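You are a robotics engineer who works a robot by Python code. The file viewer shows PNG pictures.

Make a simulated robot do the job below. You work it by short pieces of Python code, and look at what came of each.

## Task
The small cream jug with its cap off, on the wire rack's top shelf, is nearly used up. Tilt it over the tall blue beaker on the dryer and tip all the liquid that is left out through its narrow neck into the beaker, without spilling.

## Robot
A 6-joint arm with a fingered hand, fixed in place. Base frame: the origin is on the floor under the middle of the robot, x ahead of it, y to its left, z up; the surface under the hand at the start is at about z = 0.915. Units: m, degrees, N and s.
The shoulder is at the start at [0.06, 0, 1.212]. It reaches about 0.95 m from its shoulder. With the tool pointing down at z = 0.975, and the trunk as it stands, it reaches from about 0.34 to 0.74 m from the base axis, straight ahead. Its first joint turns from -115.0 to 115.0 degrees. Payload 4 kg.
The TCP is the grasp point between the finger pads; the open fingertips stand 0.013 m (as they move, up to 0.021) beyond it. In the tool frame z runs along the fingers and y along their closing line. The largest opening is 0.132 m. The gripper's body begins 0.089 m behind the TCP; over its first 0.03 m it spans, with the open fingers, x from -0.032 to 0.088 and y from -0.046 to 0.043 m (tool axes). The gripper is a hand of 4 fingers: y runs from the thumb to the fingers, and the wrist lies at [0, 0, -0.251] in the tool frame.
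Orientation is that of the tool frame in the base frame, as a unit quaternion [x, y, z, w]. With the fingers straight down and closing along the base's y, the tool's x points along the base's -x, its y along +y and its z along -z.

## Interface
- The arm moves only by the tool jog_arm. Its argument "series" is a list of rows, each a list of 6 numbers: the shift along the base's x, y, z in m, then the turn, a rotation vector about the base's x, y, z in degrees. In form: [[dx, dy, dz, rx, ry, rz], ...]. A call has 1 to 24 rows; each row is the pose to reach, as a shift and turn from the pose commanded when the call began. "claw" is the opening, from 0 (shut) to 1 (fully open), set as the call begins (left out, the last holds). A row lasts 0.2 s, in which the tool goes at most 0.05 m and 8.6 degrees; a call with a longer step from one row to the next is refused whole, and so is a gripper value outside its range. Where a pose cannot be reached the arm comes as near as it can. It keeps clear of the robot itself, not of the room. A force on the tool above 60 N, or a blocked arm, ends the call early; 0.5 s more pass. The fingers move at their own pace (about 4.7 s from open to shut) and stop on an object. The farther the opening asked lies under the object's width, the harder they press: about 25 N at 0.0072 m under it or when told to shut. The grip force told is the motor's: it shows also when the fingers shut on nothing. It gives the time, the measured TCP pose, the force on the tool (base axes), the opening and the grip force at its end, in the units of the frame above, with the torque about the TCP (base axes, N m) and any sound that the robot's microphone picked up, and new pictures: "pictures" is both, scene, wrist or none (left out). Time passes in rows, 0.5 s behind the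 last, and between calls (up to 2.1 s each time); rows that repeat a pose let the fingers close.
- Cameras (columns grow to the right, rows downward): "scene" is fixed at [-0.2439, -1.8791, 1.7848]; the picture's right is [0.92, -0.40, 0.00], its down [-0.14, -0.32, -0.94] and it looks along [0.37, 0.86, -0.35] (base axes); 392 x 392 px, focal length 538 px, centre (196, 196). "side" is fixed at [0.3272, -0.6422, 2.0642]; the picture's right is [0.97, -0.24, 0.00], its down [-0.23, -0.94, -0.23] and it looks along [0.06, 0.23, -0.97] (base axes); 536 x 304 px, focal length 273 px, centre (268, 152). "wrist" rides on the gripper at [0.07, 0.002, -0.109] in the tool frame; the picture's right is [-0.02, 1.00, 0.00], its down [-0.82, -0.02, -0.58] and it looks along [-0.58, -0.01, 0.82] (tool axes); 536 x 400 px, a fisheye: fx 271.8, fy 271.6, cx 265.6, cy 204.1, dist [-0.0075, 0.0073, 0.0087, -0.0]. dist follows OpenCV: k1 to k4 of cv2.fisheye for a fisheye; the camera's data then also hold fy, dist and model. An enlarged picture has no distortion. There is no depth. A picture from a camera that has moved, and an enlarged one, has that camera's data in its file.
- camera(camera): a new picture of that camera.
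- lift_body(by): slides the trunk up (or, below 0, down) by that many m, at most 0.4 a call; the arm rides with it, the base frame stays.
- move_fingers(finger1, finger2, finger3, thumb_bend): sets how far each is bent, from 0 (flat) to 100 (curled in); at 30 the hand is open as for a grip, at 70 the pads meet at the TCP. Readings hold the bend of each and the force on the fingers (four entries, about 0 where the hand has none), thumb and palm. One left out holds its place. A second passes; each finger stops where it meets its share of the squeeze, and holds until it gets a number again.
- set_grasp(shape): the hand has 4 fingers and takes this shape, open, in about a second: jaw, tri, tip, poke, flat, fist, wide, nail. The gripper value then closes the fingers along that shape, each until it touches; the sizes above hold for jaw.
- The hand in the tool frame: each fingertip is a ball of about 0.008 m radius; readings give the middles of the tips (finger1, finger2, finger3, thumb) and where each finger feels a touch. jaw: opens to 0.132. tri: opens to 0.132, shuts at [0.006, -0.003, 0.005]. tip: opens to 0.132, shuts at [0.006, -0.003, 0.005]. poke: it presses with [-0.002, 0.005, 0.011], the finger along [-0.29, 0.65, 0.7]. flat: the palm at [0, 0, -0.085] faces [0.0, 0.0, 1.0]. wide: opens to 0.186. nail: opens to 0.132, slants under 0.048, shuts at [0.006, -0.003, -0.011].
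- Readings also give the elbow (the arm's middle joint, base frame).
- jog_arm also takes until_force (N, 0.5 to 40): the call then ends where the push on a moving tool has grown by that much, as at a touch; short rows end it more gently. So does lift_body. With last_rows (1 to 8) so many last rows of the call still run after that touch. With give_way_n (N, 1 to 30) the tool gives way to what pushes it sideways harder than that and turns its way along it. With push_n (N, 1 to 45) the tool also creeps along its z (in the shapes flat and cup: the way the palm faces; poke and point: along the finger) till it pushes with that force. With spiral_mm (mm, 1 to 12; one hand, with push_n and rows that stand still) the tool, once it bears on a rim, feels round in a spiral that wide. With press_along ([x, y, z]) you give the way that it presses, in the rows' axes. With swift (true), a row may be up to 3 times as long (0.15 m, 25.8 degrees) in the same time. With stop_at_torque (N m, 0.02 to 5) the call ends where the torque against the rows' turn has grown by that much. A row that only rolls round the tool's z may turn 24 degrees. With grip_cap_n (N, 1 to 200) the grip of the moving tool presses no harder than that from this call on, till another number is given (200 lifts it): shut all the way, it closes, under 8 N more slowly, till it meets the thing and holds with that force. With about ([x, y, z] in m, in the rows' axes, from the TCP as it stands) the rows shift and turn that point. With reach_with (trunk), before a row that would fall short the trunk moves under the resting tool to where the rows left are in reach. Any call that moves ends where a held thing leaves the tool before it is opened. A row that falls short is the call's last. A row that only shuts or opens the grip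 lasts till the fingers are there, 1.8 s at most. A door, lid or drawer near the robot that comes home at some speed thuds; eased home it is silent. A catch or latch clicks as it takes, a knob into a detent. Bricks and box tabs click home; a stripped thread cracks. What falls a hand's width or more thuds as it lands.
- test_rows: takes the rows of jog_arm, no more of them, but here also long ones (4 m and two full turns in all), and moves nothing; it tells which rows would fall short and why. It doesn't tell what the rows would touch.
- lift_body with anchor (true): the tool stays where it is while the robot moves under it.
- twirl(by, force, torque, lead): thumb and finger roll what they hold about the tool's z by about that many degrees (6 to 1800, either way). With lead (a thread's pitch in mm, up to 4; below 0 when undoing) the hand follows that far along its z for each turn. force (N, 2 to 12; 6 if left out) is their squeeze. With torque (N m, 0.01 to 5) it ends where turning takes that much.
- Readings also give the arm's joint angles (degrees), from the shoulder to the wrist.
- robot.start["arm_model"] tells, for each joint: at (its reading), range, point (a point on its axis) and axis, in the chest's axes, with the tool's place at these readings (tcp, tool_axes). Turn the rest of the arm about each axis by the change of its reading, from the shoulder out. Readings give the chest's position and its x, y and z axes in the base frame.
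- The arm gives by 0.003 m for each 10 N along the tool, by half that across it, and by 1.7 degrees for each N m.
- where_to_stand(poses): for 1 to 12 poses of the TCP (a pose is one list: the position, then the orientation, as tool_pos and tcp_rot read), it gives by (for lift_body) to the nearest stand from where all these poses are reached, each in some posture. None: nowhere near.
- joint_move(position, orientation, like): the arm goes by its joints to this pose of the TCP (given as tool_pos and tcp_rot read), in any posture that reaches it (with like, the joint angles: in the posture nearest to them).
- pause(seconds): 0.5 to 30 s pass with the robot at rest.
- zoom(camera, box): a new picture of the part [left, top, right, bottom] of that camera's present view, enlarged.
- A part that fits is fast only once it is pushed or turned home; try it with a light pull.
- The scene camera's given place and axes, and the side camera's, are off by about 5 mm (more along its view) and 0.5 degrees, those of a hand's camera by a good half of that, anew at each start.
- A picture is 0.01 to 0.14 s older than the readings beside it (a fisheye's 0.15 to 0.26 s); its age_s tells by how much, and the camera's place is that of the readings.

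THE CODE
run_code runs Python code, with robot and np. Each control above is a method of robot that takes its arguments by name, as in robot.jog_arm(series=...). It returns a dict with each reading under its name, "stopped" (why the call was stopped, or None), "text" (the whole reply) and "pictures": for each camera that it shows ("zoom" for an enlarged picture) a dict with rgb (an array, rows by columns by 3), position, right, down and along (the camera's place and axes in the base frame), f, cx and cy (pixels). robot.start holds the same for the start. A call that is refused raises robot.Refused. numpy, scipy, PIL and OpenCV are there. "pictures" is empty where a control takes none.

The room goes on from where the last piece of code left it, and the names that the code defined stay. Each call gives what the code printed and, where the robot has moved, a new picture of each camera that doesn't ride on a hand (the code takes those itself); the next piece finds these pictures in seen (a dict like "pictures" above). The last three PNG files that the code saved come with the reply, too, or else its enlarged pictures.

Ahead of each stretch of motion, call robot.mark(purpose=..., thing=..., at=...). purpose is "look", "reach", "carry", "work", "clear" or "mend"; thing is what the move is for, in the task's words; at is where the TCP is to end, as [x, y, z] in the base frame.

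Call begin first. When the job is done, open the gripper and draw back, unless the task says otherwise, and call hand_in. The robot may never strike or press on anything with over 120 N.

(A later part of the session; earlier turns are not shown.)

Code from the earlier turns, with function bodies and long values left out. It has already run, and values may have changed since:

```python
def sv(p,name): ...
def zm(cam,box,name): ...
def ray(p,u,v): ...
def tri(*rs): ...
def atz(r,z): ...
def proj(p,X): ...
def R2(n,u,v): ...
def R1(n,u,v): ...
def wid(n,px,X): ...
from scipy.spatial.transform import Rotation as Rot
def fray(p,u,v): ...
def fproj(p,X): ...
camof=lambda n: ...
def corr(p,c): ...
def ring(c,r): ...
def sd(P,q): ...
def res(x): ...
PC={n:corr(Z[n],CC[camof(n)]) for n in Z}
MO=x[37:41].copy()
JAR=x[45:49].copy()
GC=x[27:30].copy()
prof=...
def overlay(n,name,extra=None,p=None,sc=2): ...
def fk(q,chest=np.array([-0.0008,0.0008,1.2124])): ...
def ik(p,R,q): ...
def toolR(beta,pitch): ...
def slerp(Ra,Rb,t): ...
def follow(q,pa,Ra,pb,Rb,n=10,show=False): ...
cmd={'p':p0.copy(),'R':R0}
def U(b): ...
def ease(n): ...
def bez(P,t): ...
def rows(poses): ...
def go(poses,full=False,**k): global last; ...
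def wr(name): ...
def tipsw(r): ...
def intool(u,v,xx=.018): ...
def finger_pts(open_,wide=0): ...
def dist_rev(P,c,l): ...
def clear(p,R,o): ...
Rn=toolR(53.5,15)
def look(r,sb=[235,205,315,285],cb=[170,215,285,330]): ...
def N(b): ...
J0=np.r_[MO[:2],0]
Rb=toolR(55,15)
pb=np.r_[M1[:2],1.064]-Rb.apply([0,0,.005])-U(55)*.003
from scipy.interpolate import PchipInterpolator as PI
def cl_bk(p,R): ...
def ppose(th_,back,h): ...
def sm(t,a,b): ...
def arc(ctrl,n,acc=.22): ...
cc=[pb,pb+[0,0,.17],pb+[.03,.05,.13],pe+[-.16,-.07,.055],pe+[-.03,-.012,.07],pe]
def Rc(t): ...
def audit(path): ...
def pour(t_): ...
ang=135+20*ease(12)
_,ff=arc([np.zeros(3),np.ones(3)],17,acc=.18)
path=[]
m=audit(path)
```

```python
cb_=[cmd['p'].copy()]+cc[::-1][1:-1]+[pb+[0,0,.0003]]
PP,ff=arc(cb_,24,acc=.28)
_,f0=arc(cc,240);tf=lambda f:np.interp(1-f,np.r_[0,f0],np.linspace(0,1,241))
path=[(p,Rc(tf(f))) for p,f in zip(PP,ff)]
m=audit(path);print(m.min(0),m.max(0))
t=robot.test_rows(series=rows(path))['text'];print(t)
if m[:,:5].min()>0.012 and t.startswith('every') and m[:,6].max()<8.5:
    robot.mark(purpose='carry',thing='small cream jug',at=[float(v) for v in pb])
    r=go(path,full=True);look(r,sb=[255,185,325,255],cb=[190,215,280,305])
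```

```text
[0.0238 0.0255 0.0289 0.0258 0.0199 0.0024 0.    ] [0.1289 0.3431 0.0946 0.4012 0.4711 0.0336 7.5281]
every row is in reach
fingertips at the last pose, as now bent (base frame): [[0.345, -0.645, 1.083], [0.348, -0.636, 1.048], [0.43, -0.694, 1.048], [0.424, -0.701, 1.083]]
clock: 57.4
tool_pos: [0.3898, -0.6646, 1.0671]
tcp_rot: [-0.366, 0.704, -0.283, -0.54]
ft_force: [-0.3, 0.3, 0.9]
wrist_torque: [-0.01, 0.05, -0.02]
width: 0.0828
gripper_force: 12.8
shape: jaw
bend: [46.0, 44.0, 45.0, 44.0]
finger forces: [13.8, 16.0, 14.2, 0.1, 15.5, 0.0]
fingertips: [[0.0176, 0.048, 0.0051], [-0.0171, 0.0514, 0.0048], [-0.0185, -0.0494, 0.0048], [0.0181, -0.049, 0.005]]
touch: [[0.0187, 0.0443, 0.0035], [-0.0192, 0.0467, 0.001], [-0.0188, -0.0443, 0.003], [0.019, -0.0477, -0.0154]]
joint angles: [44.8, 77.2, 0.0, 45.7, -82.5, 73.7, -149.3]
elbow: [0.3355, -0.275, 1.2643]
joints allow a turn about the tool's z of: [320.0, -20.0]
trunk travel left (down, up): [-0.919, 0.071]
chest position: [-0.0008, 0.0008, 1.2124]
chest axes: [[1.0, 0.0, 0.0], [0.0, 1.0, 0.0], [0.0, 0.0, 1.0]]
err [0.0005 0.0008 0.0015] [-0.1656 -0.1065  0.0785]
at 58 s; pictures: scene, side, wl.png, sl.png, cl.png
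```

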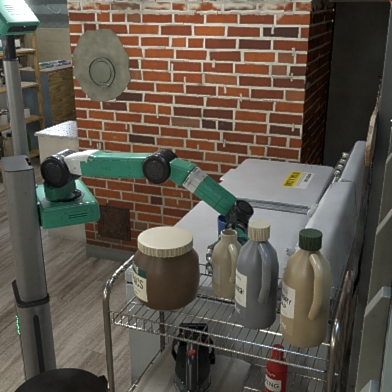

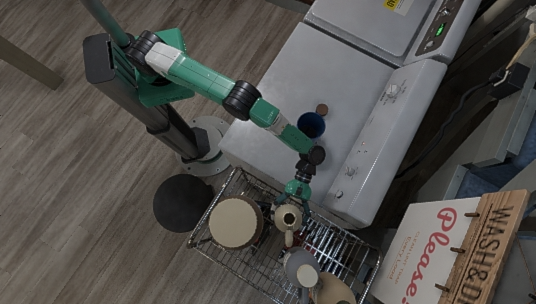

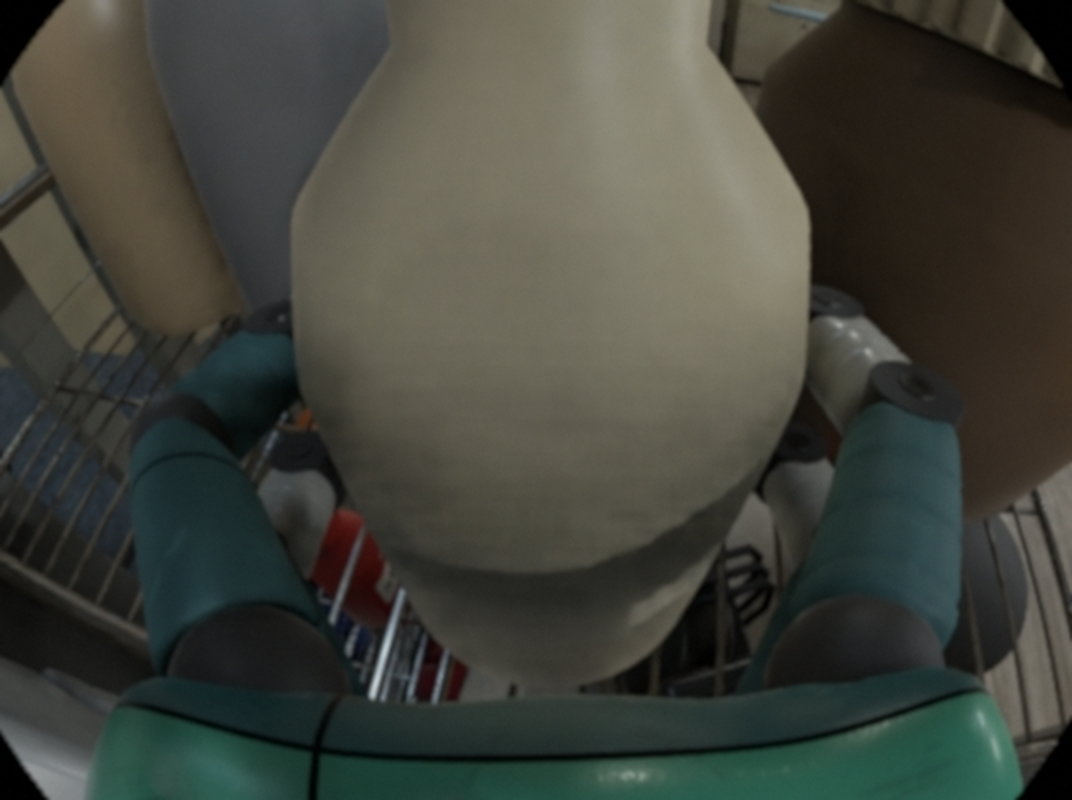

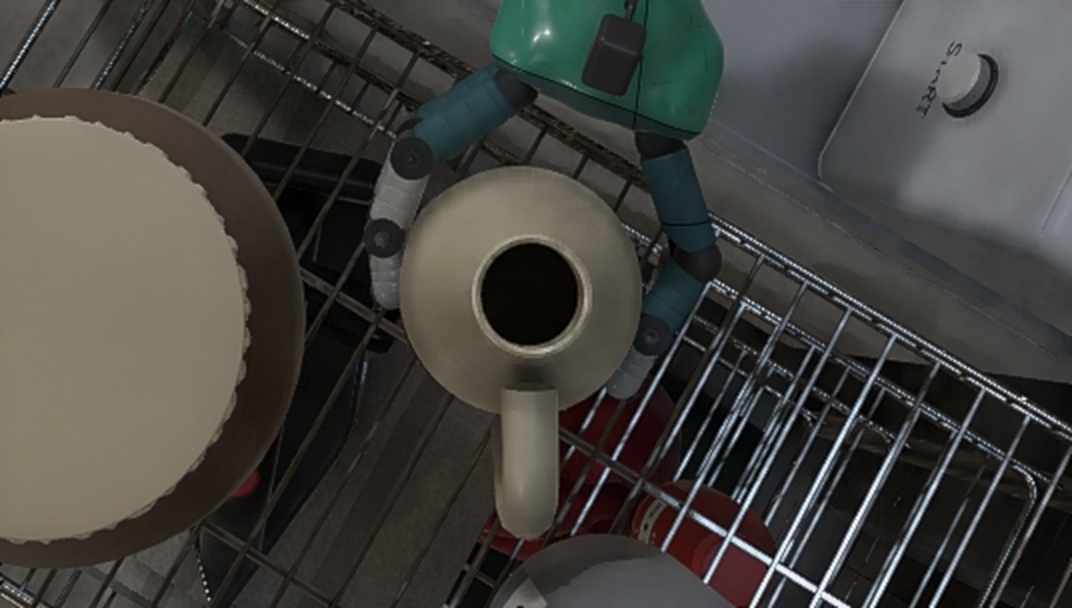

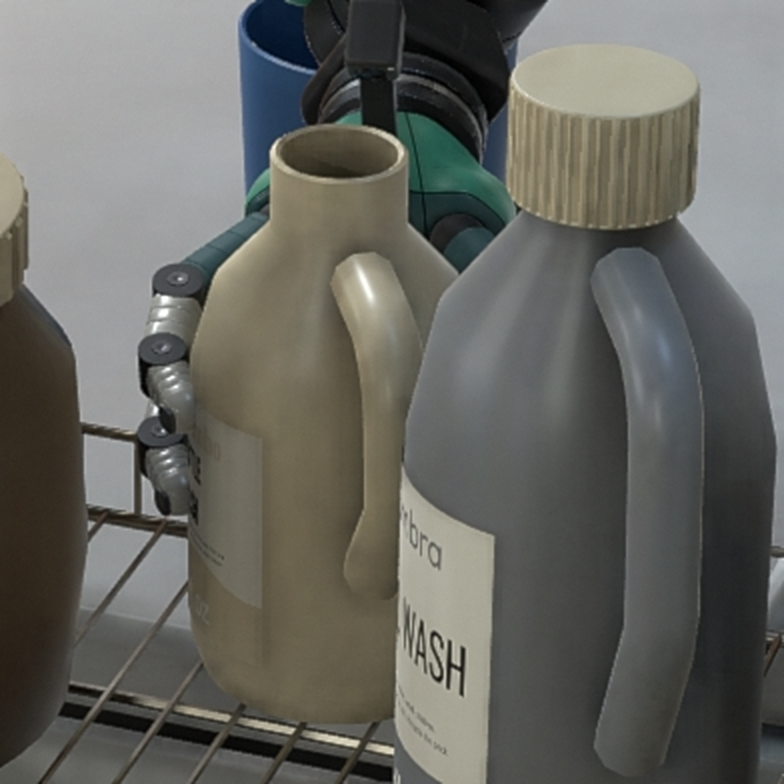

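```python
M3,e=tri(ray(PC['sl'],532/2,294/2),ray(PC['cl'],339/2,153/2));print(M3,e)
prof['jug']=(M3,prof['jug'][1])
pk=np.r_[M3[:2],1.159]-Rn.apply([-.018,0,.005])
a=cmd['p'].copy();mid=np.r_[pk[:2],1.15]
fr=PI([0,.6,1.0,1.4,1.8,2.2],[0,0,.10,.45,.84,1])(np.arange(1,12)*.2)
path=[(a+(mid-a)*f,slerp(Rb,Rn,f)) for f in fr]
print([clear(p,R,.11) for p,R in path[::3]])
robot.mark(purpose='reach',thing='small cream jug',at=[float(v) for v in pk])
r=go(path,claw=0.84);look(r,sb=[255,185,325,255],cb=[190,215,280,305])
```

```text
[ 0.3917 -0.6599  1.1695] [np.float64(9.112918481617272e-05), np.float64(9.112918481608237e-05)]
[{'jug': 0.0061, 'jar': 0.0171, 'grey': 0.0565}, {'jug': 0.0061, 'jar': 0.0172, 'grey': 0.0566}, {'jug': 0.0064, 'jar': 0.0201, 'grey': 0.0586}, {'jug': 0.0156, 'jar': 0.029, 'grey': 0.0609}]
{'clock': 61.3, 'tool_pos': [0.3922, -0.6598, 1.1507], 'ft_force': [0.5, -0.2, 0.0], 'wrist_torque': [0.02, 0.01, 0.0], 'width': 0.1093, 'gripper_force': 0.0, 'bend': [36.0, 36.0, 36.0, 37.0], 'finger forces': [0.1, 0.0, 0.0, 0.0, 0.1, 0.0], 'joint angles': [44.3, 69.7, 0.0, 46.1, -79.7, 76.6, -156.5], 'stopped': None}
err [0.0004 0.     0.0007] [-0.0043  0.1506  0.121 ]
at 61 s; pictures: scene, side, wl.png, sl.png, cl.png
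```

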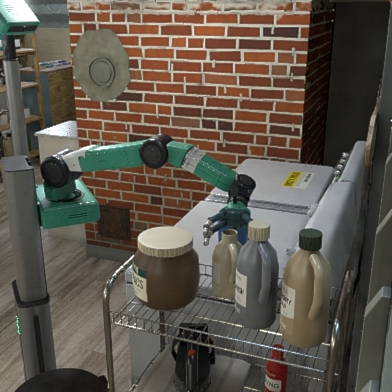

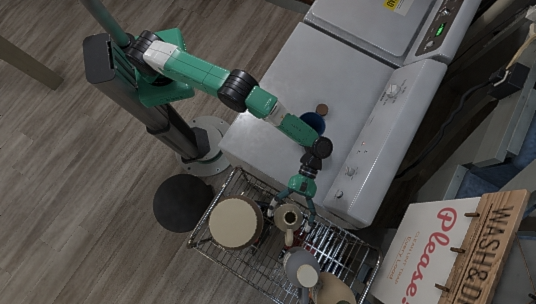

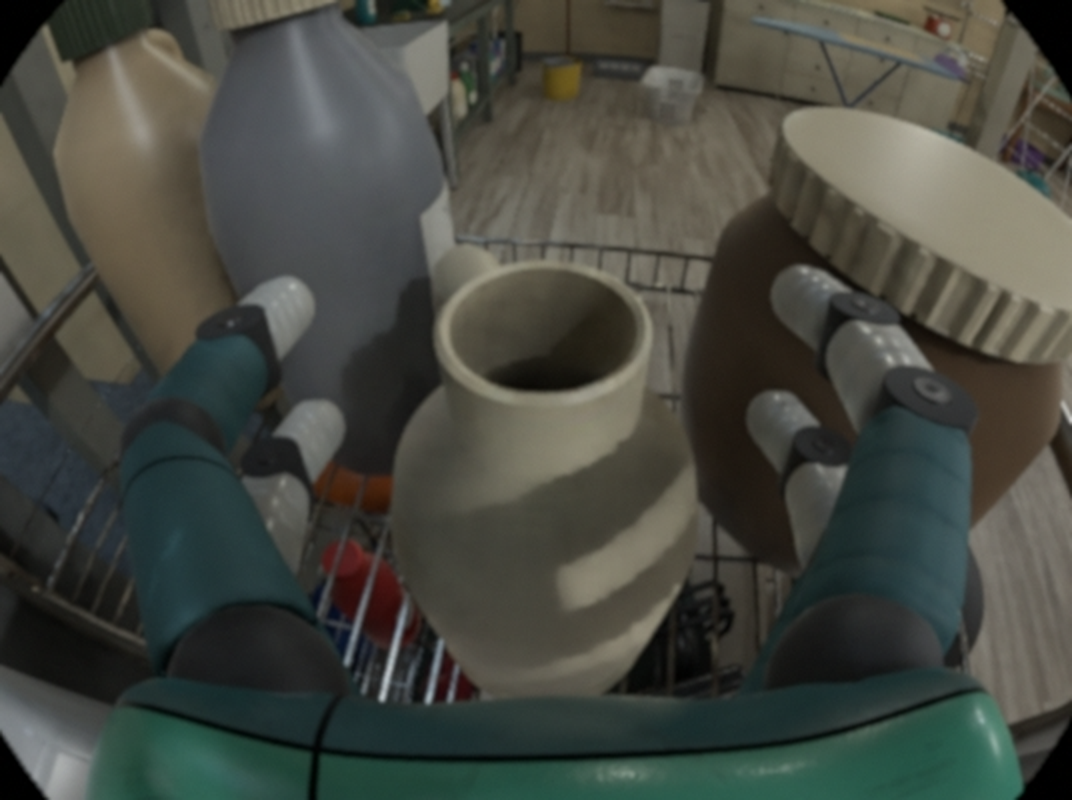

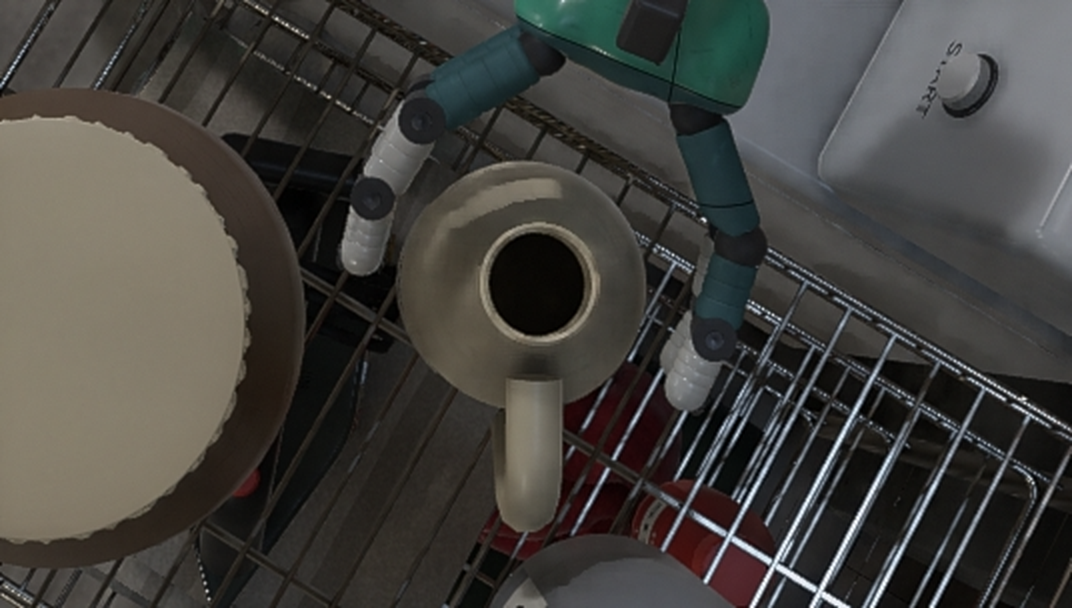

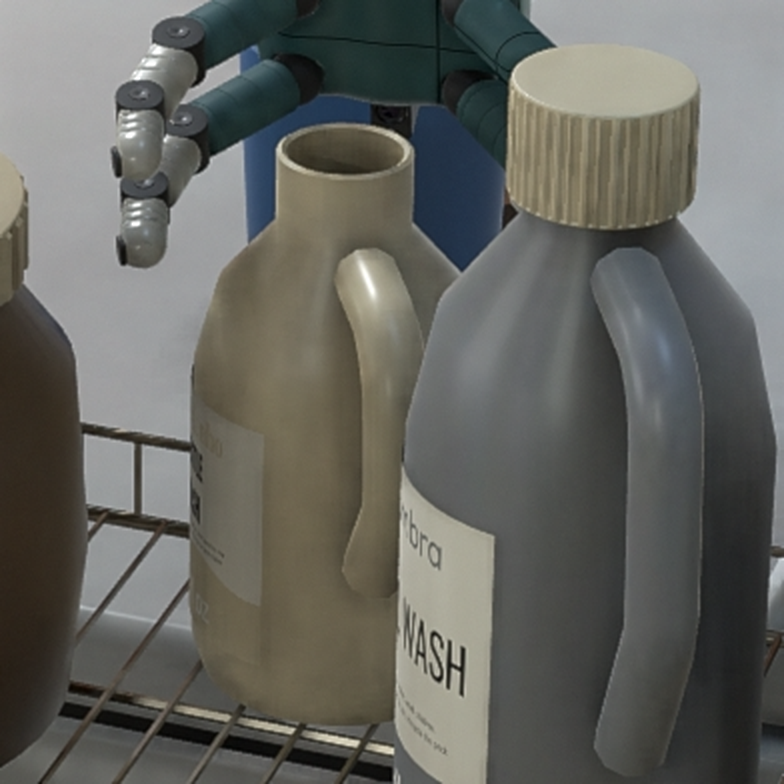

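```python
M4,e=tri(ray(PC['sl'],540/2,284/2),ray(PC['cl'],345/2,150/2));print(M4,e)
prof['jug']=(M4,prof['jug'][1])
pk=np.r_[M4[:2],1.158]-Rn.apply([-.018,0,.005])-[.0004,0,0]
a=cmd['p'].copy()
path=[(a+(pk-a)*f,Rn) for f in ease(8)]+[(pk,Rn)]*6
r=go(path,claw=0.25,full=True);look(r,sb=[255,185,325,255],cb=[190,215,280,305])
```

```text
[ 0.3954 -0.6572  1.1688] [np.float64(3.409054323777758e-05), np.float64(3.409054323797142e-05)]
clock: 64.2
tool_pos: [0.3952, -0.6566, 1.1761]
tcp_rot: [-0.358, 0.707, -0.274, -0.544]
ft_force: [0.2, 0.1, -0.2]
mean force: [-0.12, -0.03, -0.54]
wrist_torque: [-0.04, 0.03, -0.01]
width: 0.032
gripper_force: 0.2
shape: jaw
bend: [60.0, 60.0, 60.0, 61.0]
finger forces: [0.0, 0.0, 0.0, 0.0, 0.0, 0.0]
fingertips: [[0.0179, 0.0241, 0.0049], [-0.0186, 0.0252, 0.0044], [-0.0184, -0.0247, 0.0055], [0.0182, -0.0242, 0.0057]]
joint angles: [43.9, 67.7, 0.0, 45.5, -79.0, 77.5, -159.1]
elbow: [0.3309, -0.2632, 1.3254]
joints allow a turn about the tool's z of: [330.0, -10.0]
trunk travel left (down, up): [-0.919, 0.071]
chest position: [-0.0008, 0.0008, 1.2124]
chest axes: [[1.0, 0.0, 0.0], [0.0, 1.0, 0.0], [0.0, 0.0, 1.0]]
err [ 0.0001  0.0004 -0.0006] [-0.0043  0.1506  0.121 ]
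at 64 s; pictures: scene, side, wl.png, sl.png, cl.png
```

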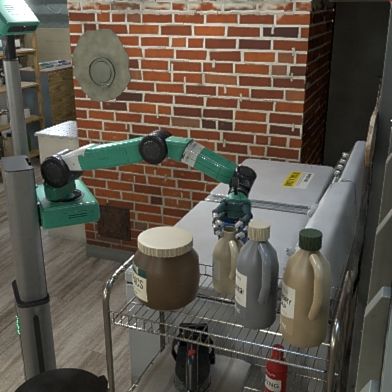

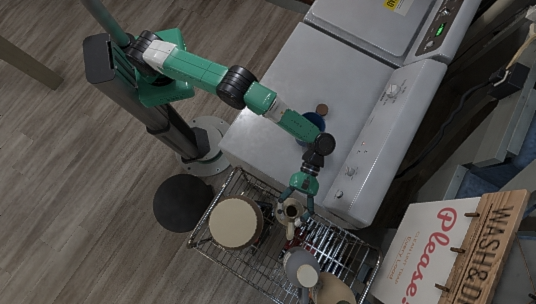

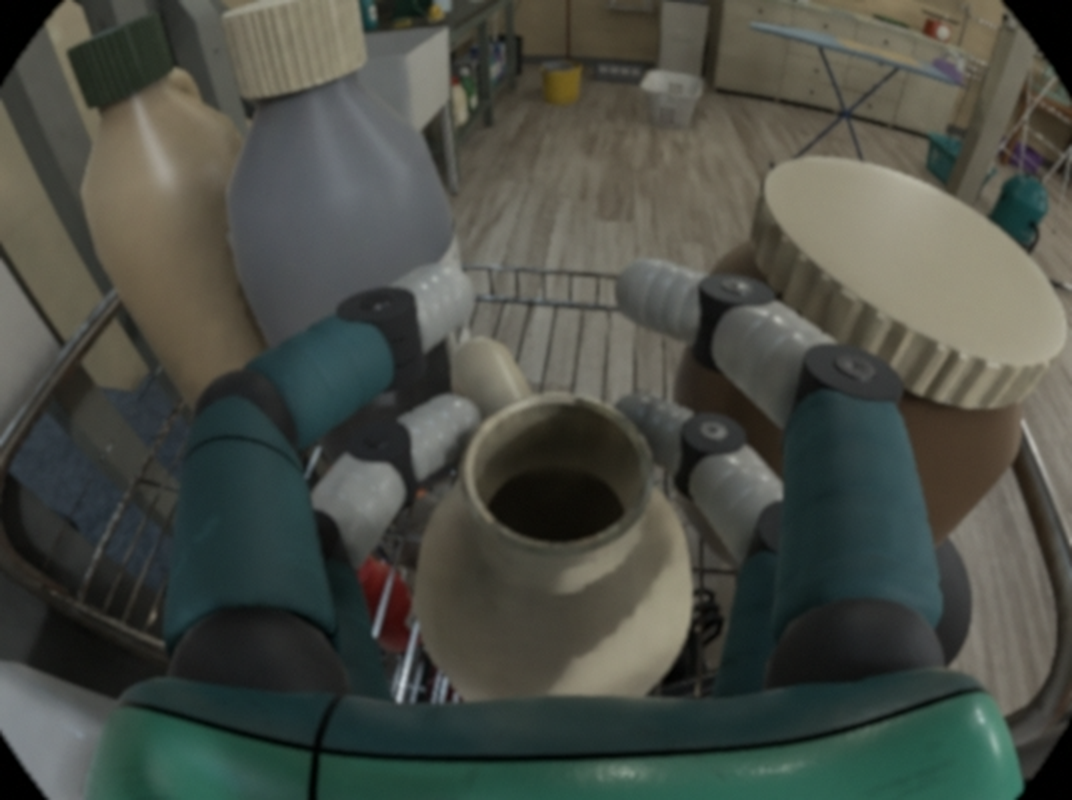

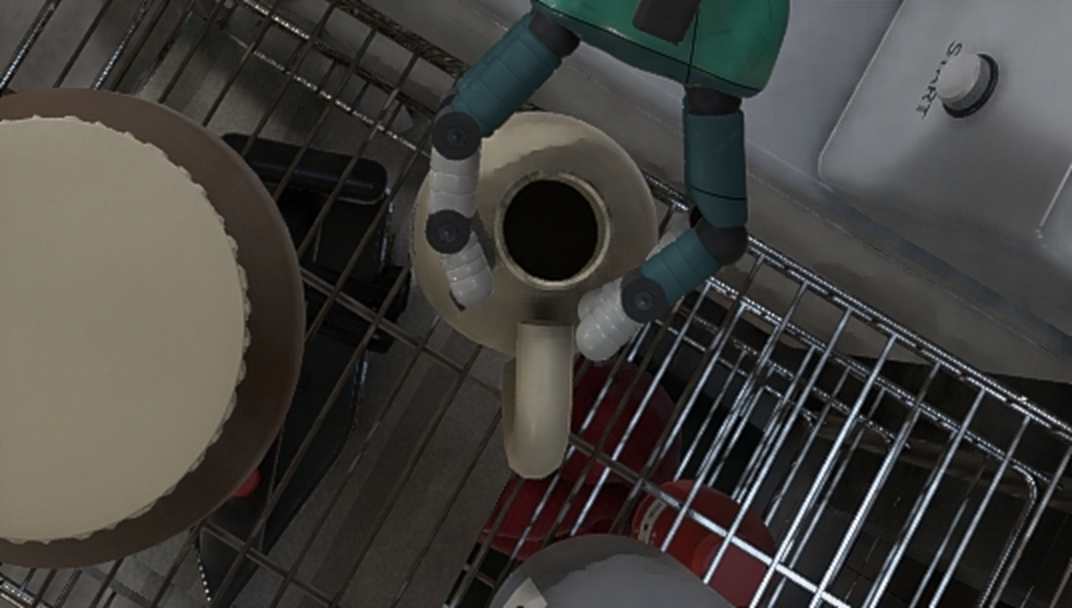

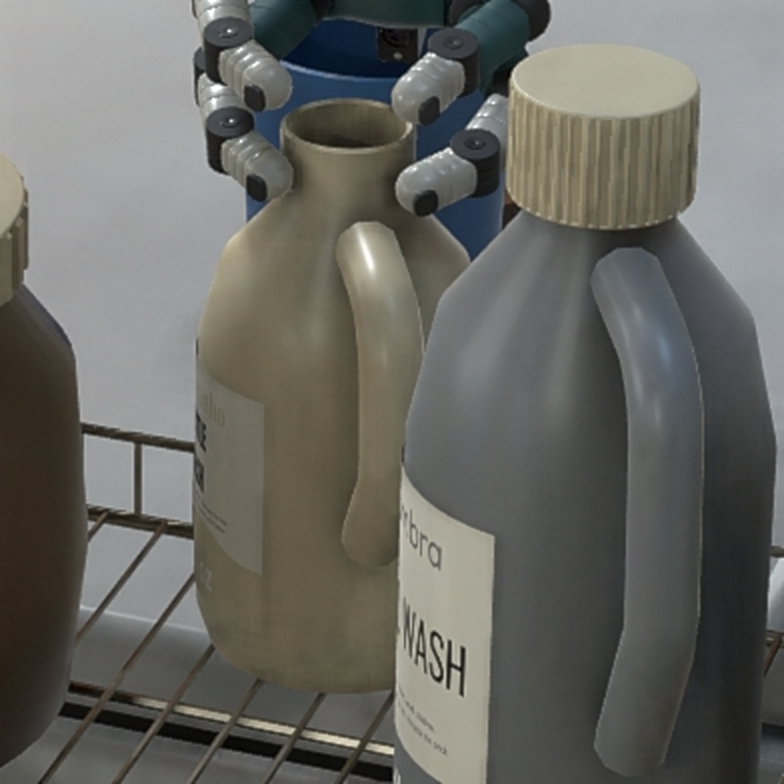

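```python
look(r,sb=[265,188,317,240],cb=[190,215,280,305])
```

```text
at 64 s; pictures: wl.png, sl.png, cl.png
```

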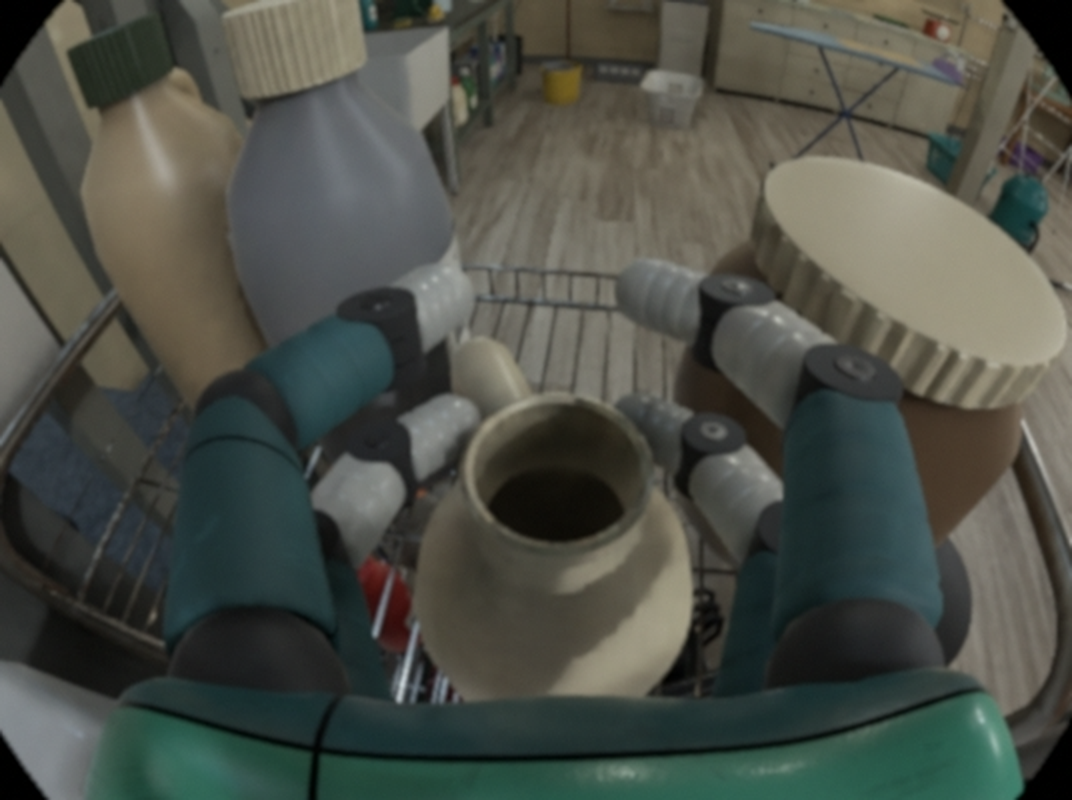

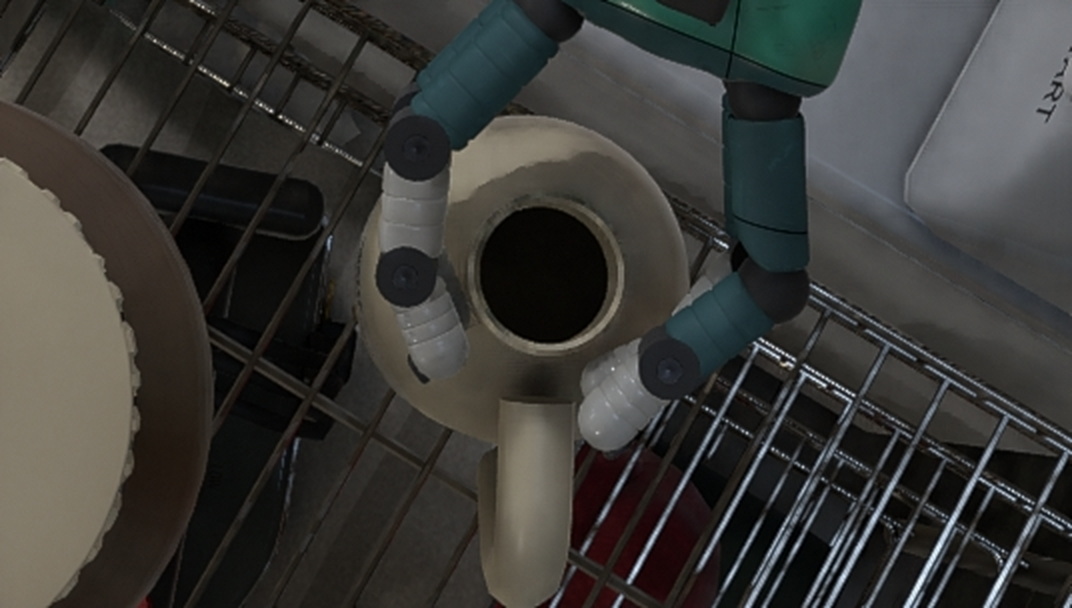

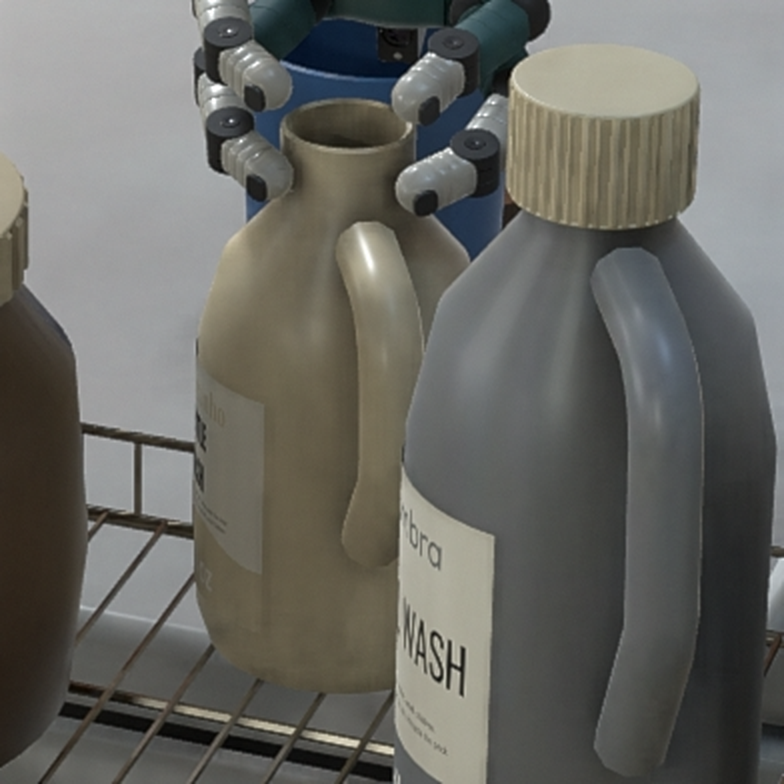

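```python
M5,e=tri(ray(PC['sl'],546/2,275/2),ray(PC['cl'],347/2,126/2));print(M5,e,(M5[:2]-MO[:2])@[.707,.707])
prof['jug']=(M5,prof['jug'][1])
print(tipsw(r),Rot.from_quat(r['tcp_rot']).inv().apply(np.r_[M5[:2],1.158]-r['tool_pos']))
overlay('cl','o1.png',extra=tipsw(r));overlay('sl','o2.png',extra=tipsw(r))
```

```text
[ 0.4049 -0.6398  1.1685] [np.float64(5.2002860506149586e-05), np.float64(5.2002860506090484e-05)] 0.14956523828079096
[[ 0.3703 -0.6498  1.1922]
 [ 0.3752 -0.6412  1.157 ]
 [ 0.4147 -0.6717  1.1569]
 [ 0.4087 -0.6792  1.1922]] [-0.0225  0.0021 -0.014 ]
at 64 s; pictures: o1.png, o2.png
```

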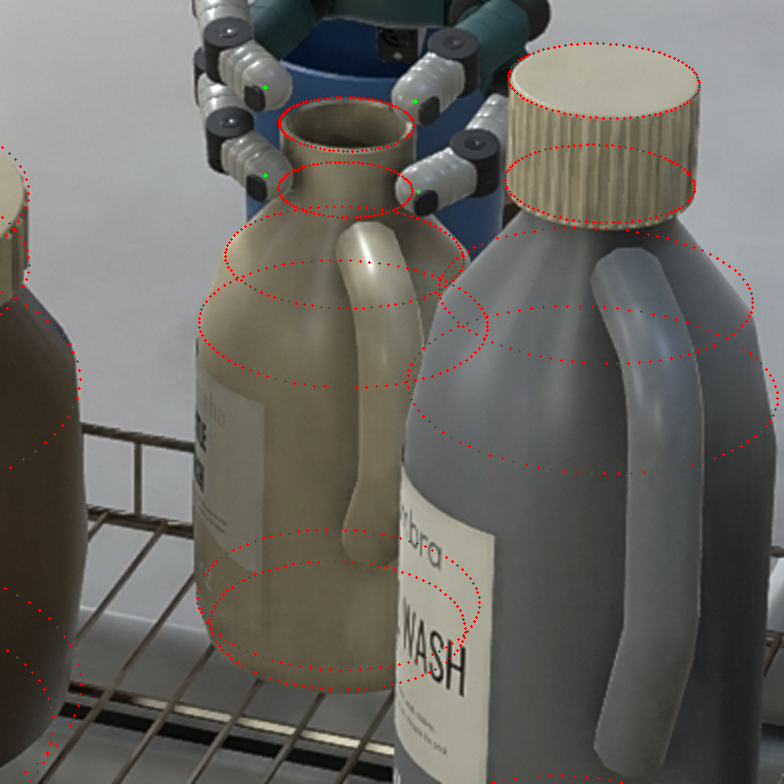

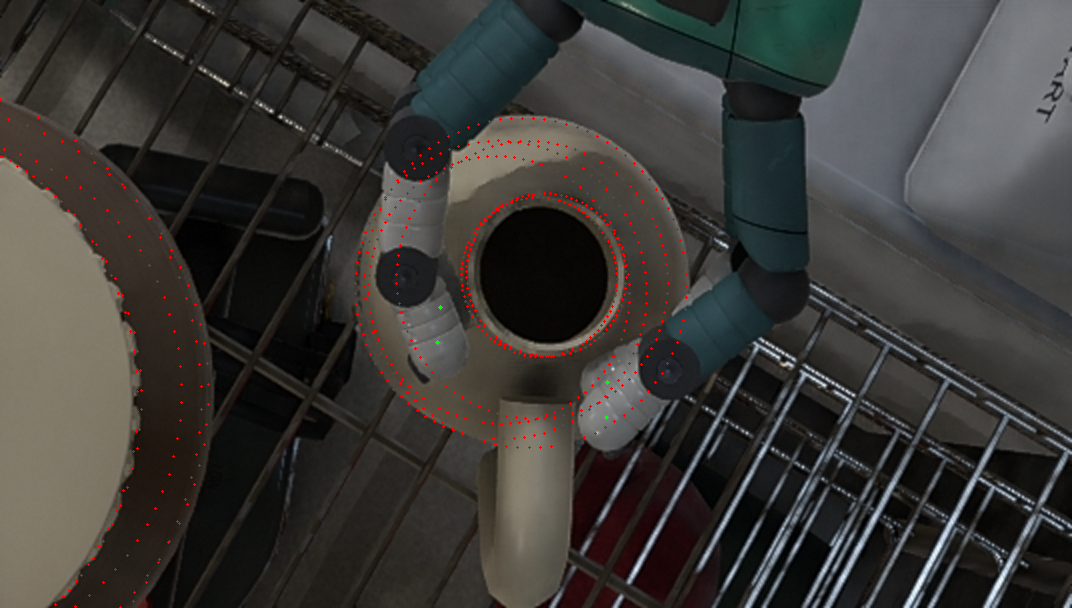

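```python
pk=np.r_[M5[:2],1.1598]-Rn.apply([-.018,0,.0055])+[.0003,0,0]
a=cmd['p'].copy()
fr=PI([0,.4,.8,1.2,1.6],[0,.0,.2,.7,1])(np.arange(1,9)*.2)
robot.mark(purpose='mend',thing='small cream jug',at=[float(v) for v in pk])
r=go([(a+(pk-a)*f,Rn) for f in fr],claw=0.40);look(r,sb=[265,188,317,240],cb=[190,215,280,305]);print(tipsw(r),tipsw(r)[1:3].mean(0))
```

```text
{'clock': 66.7, 'tool_pos': [0.4068, -0.6393, 1.1791], 'ft_force': [0.4, -0.2, 0.0], 'wrist_torque': [0.02, 0.02, -0.03], 'width': 0.0522, 'gripper_force': 0.1, 'bend': [54.0, 54.0, 54.0, 54.0], 'finger forces': [0.0, 0.0, 0.0, 0.0, 0.1, 0.0], 'joint angles': [42.1, 66.6, 0.0, 47.7, -78.6, 78.8, -157.7], 'stopped': None}
err [ 0.0012 -0.      0.0005] [-0.0043  0.1506  0.121 ]
[[ 0.3743 -0.6269  1.1935]
 [ 0.3792 -0.6193  1.1603]
 [ 0.4347 -0.6607  1.1608]
 [ 0.4286 -0.6664  1.1947]] [ 0.407  -0.64    1.1605]
at 67 s; pictures: scene, side, wl.png, sl.png, cl.png
```

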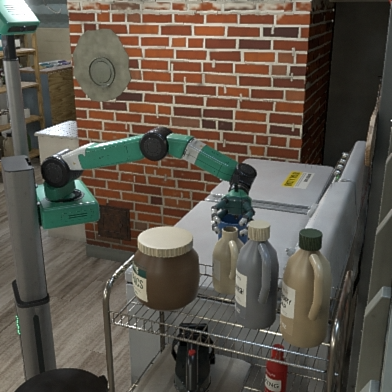

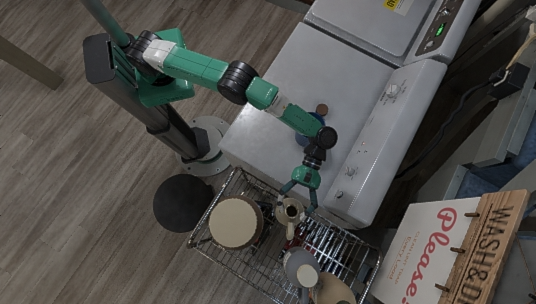

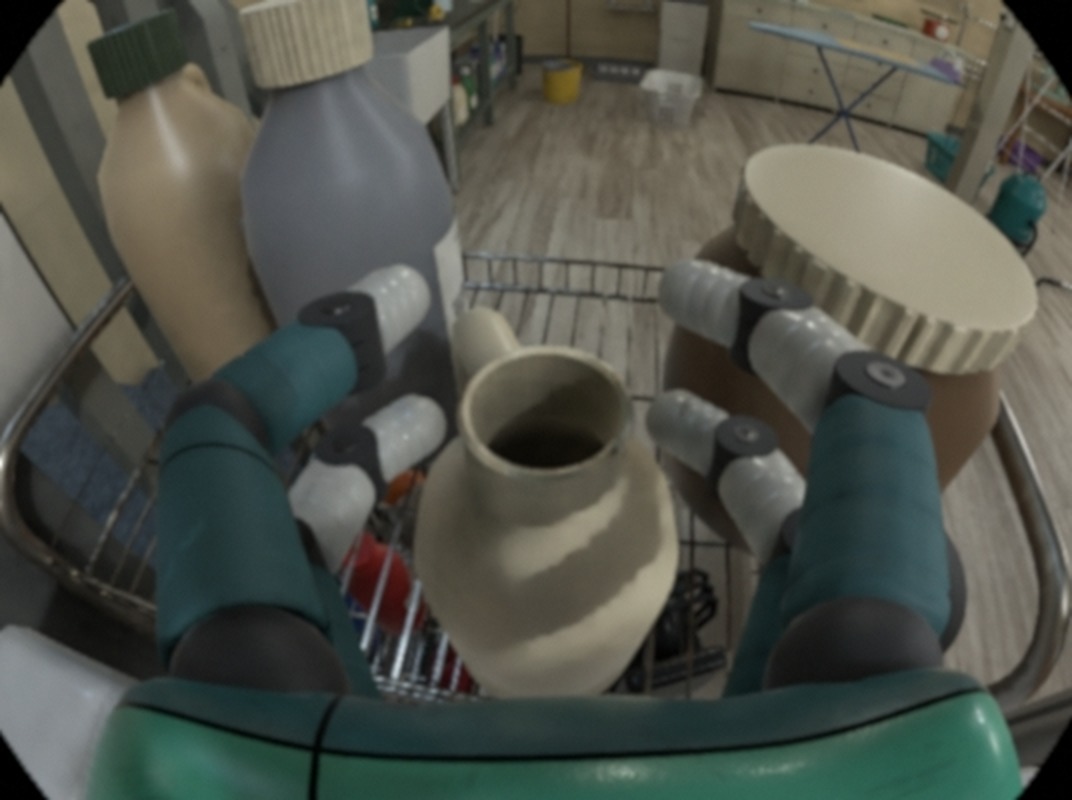

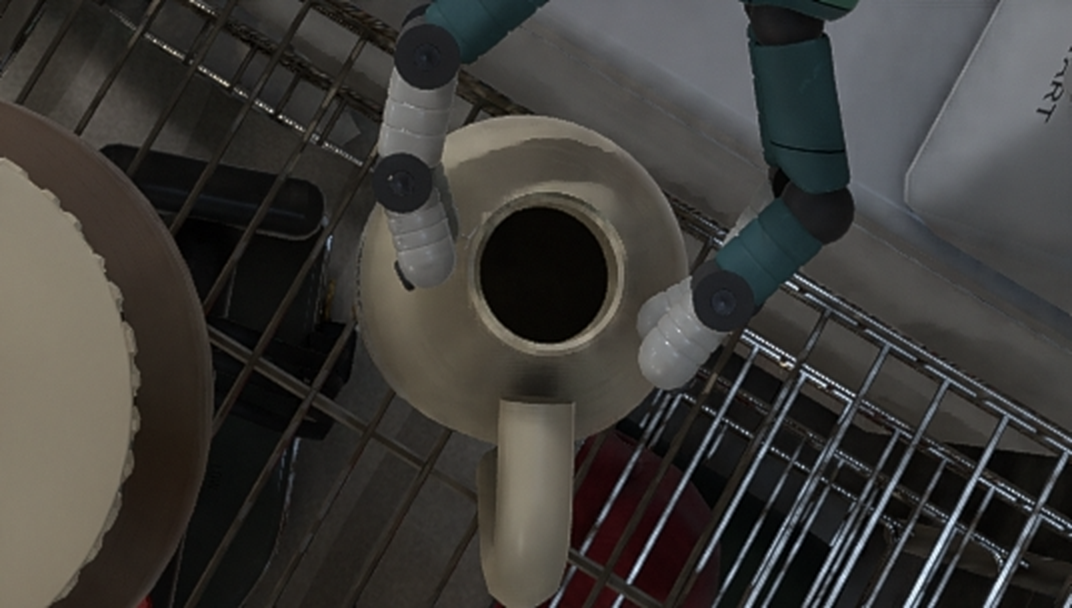

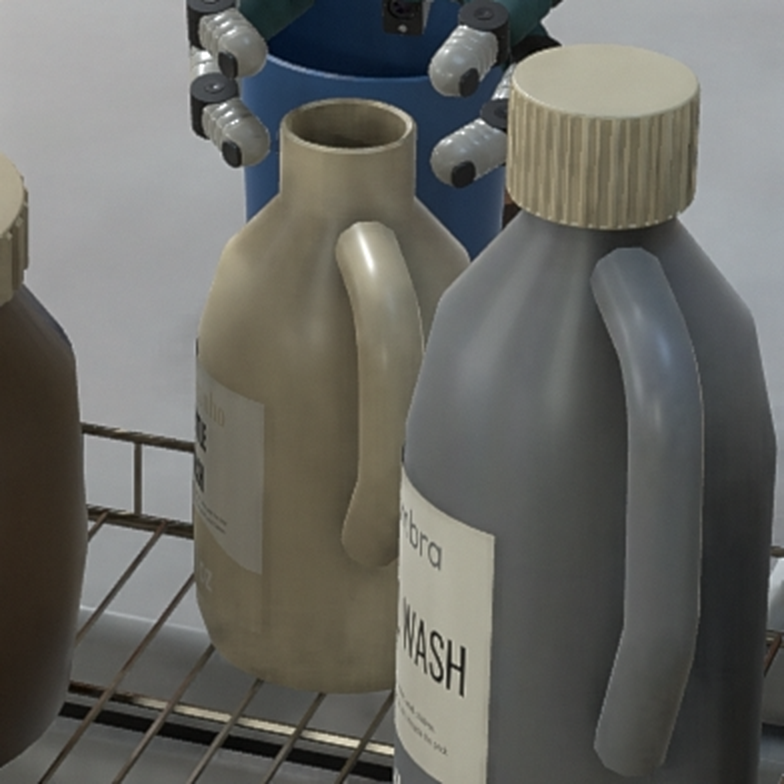

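```python
r=go([(pk,Rn)]*7,claw=0.25,grip_cap_n=7,full=True);look(r,sb=[265,188,317,240],cb=[190,215,280,305]);print(tipsw(r)[1:3].mean(0))
```

```text
clock: 69.4
tool_pos: [0.4063, -0.6392, 1.1802]
tcp_rot: [-0.358, 0.708, -0.273, -0.545]
ft_force: [-0.8, 0.7, 1.1]
mean force: [-0.21, 0.21, 0.56]
wrist_torque: [0.01, 0.0, -0.03]
width: 0.0333
gripper_force: 0.1
shape: jaw
bend: [60.0, 58.0, 58.0, 60.0]
finger forces: [0.1, 7.1, 6.1, 0.0, 0.1, 0.0]
fingertips: [[0.0178, 0.0244, 0.0054], [-0.0183, 0.0271, 0.0067], [-0.0173, -0.0283, 0.0067], [0.0176, -0.0252, 0.0047]]
touch: [-, [-0.018, 0.0225, 0.006], [-0.0195, -0.0221, 0.004], -]
joint angles: [42.1, 66.6, 0.0, 47.8, -78.6, 78.9, -157.6]
elbow: [0.3324, -0.2513, 1.3339]
joints allow a turn about the tool's z of: [330.0, -10.0]
trunk travel left (down, up): [-0.919, 0.071]
chest position: [-0.001, 0.001, 1.2124]
chest axes: [[1.0, 0.0, 0.0002], [0.0, 1.0, -0.0002], [-0.0002, 0.0002, 1.0]]
err [0.0007 0.0001 0.0016] [ 0.0673  0.2102 -0.0136]
[ 0.4056 -0.641   1.1613]
at 70 s; pictures: scene, side, wl.png, sl.png, cl.png
```

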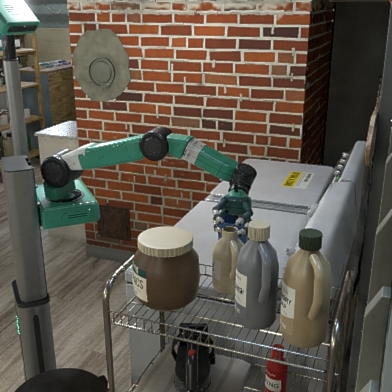

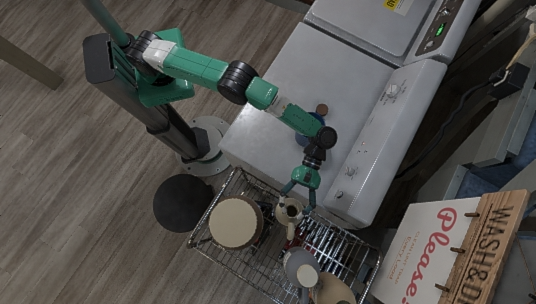

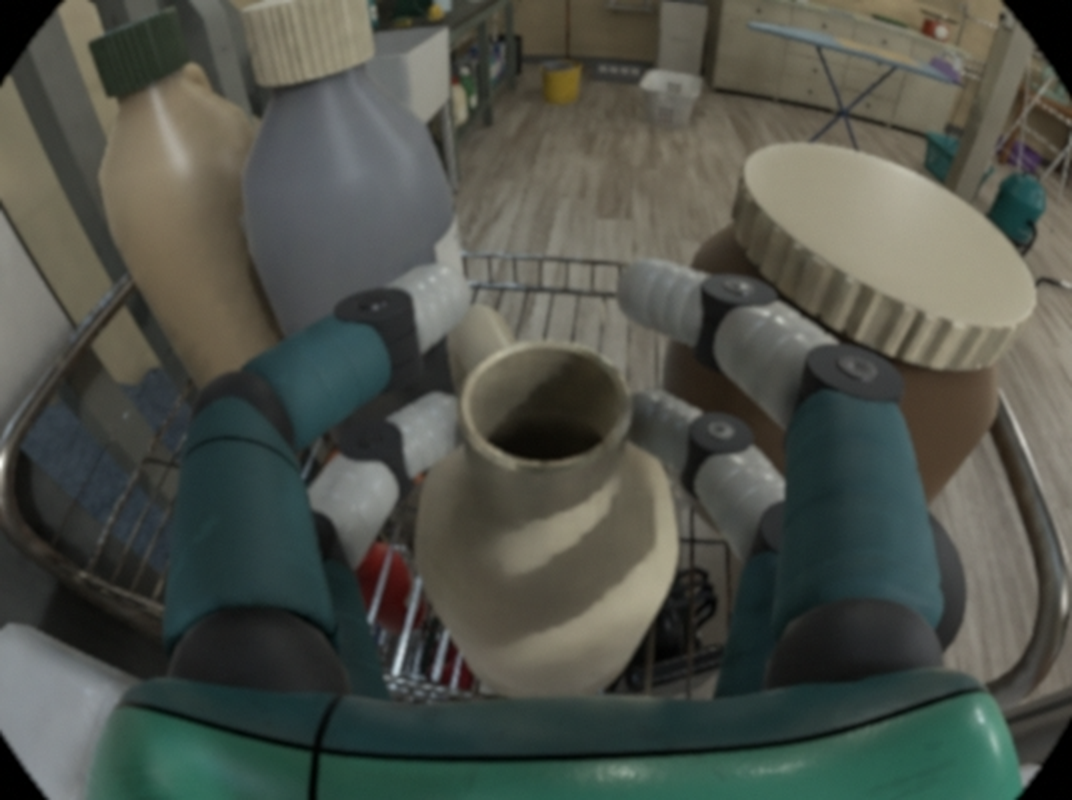

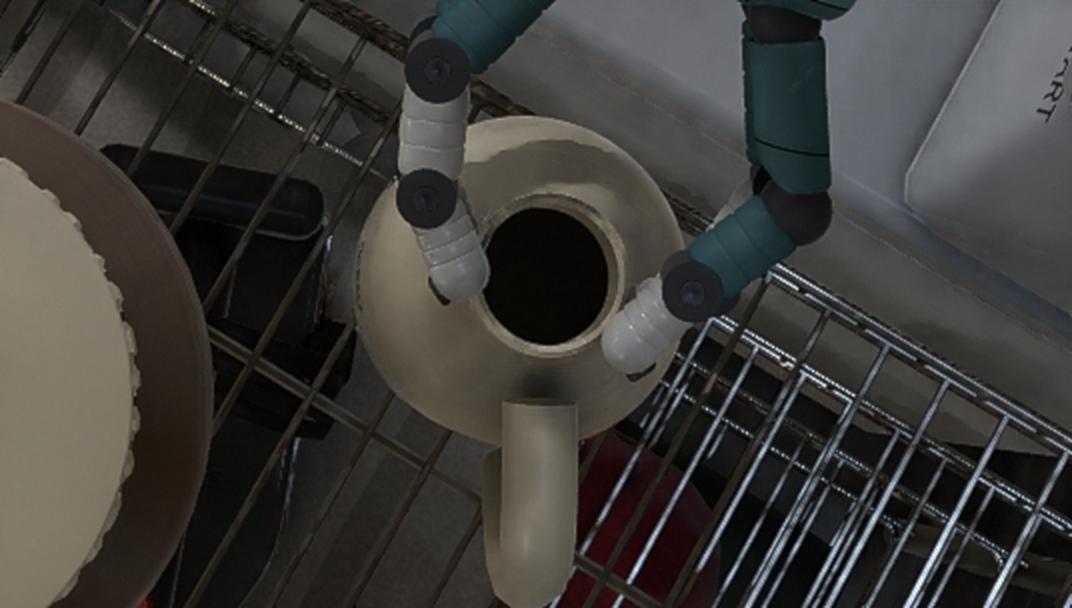

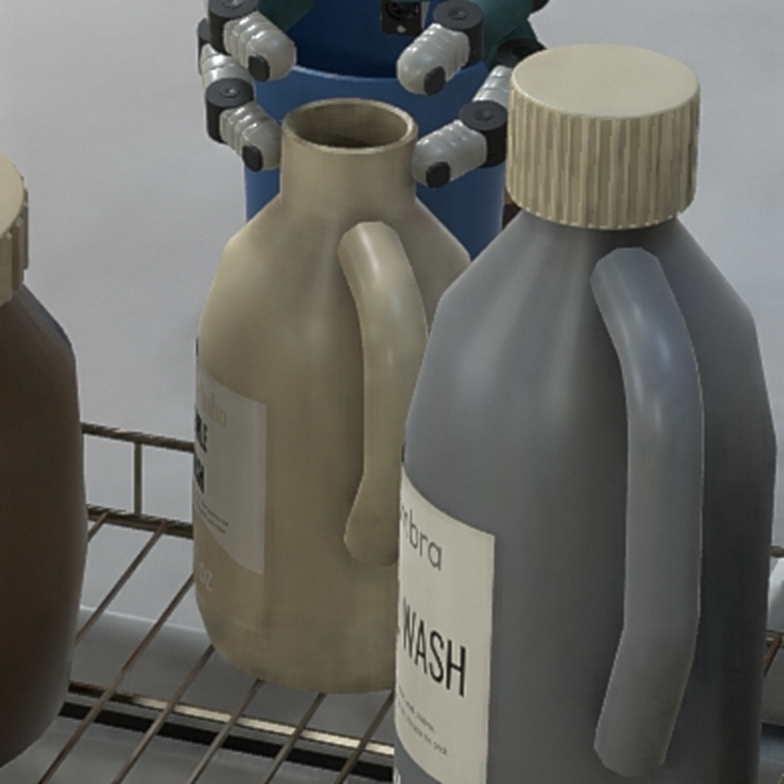

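```python
off2=pk-np.r_[M5[:2],0]
robot.mark(purpose='carry',thing='small cream jug',at=[float(v) for v in J0+off2])
a=cmd['p'].copy();w1=J0+off2+U(55)*.10+N(55)*(-.007)+[0,0,.013]
path=[(bez([a,a+[0,0,.012],w1+U(45)*.03,w1],t),Rn) for t in ease(8)]
def slot(path,haz=-104):
    m=[]
    for p,R in path:
        c=(p-off2)[:2];h=[c+U(haz)[:2]*k for k in(.06,.07,.079)];cl=clear(p,R,.04)
        m.append([np.linalg.norm(c-JAR[:2])-.139,np.linalg.norm(c-GC[:2])-.1015,min(np.linalg.norm(k-GC[:2]) for k in h)-.064,cl['jar']+.002,cl['grey']])
    return np.array(m)
print(slot(path).min(0))
r=go(path,full=True);look(r,sb=[245,195,325,275],cb=[180,215,280,315])
```

```text
[0.0195 0.0473 0.0186 0.0443 0.0697]
clock: 72.0
tool_pos: [0.369, -0.6718, 1.1911]
tcp_rot: [-0.359, 0.707, -0.274, -0.544]
ft_force: [0.2, 0.7, -1.2]
wrist_torque: [0.01, 0.02, -0.04]
width: 0.034
gripper_force: 0.0
shape: jaw
bend: [60.0, 59.0, 59.0, 60.0]
finger forces: [0.1, 11.9, 11.7, 0.0, 0.0, 0.0]
fingertips: [[0.0178, 0.0244, 0.0054], [-0.0183, 0.0271, 0.0067], [-0.0178, -0.0272, 0.005], [0.0176, -0.0252, 0.0047]]
touch: [-, [-0.0187, 0.0221, 0.0058], [-0.0192, -0.0219, 0.004], -]
joint angles: [46.5, 64.8, 0.0, 49.0, -80.1, 75.0, -158.9]
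elbow: [0.3131, -0.2687, 1.3447]
joints allow a turn about the tool's z of: [330.0, -10.0]
trunk travel left (down, up): [-0.919, 0.071]
chest position: [-0.0007, 0.0008, 1.2124]
chest axes: [[1.0, 0.0, -0.0001], [0.0, 1.0, 0.0], [0.0001, 0.0, 1.0]]
err [ 0.0006  0.0008 -0.0005] [0.058  0.1819 0.2022]
at 72 s; pictures: scene, side, wl.png, sl.png, cl.png
```

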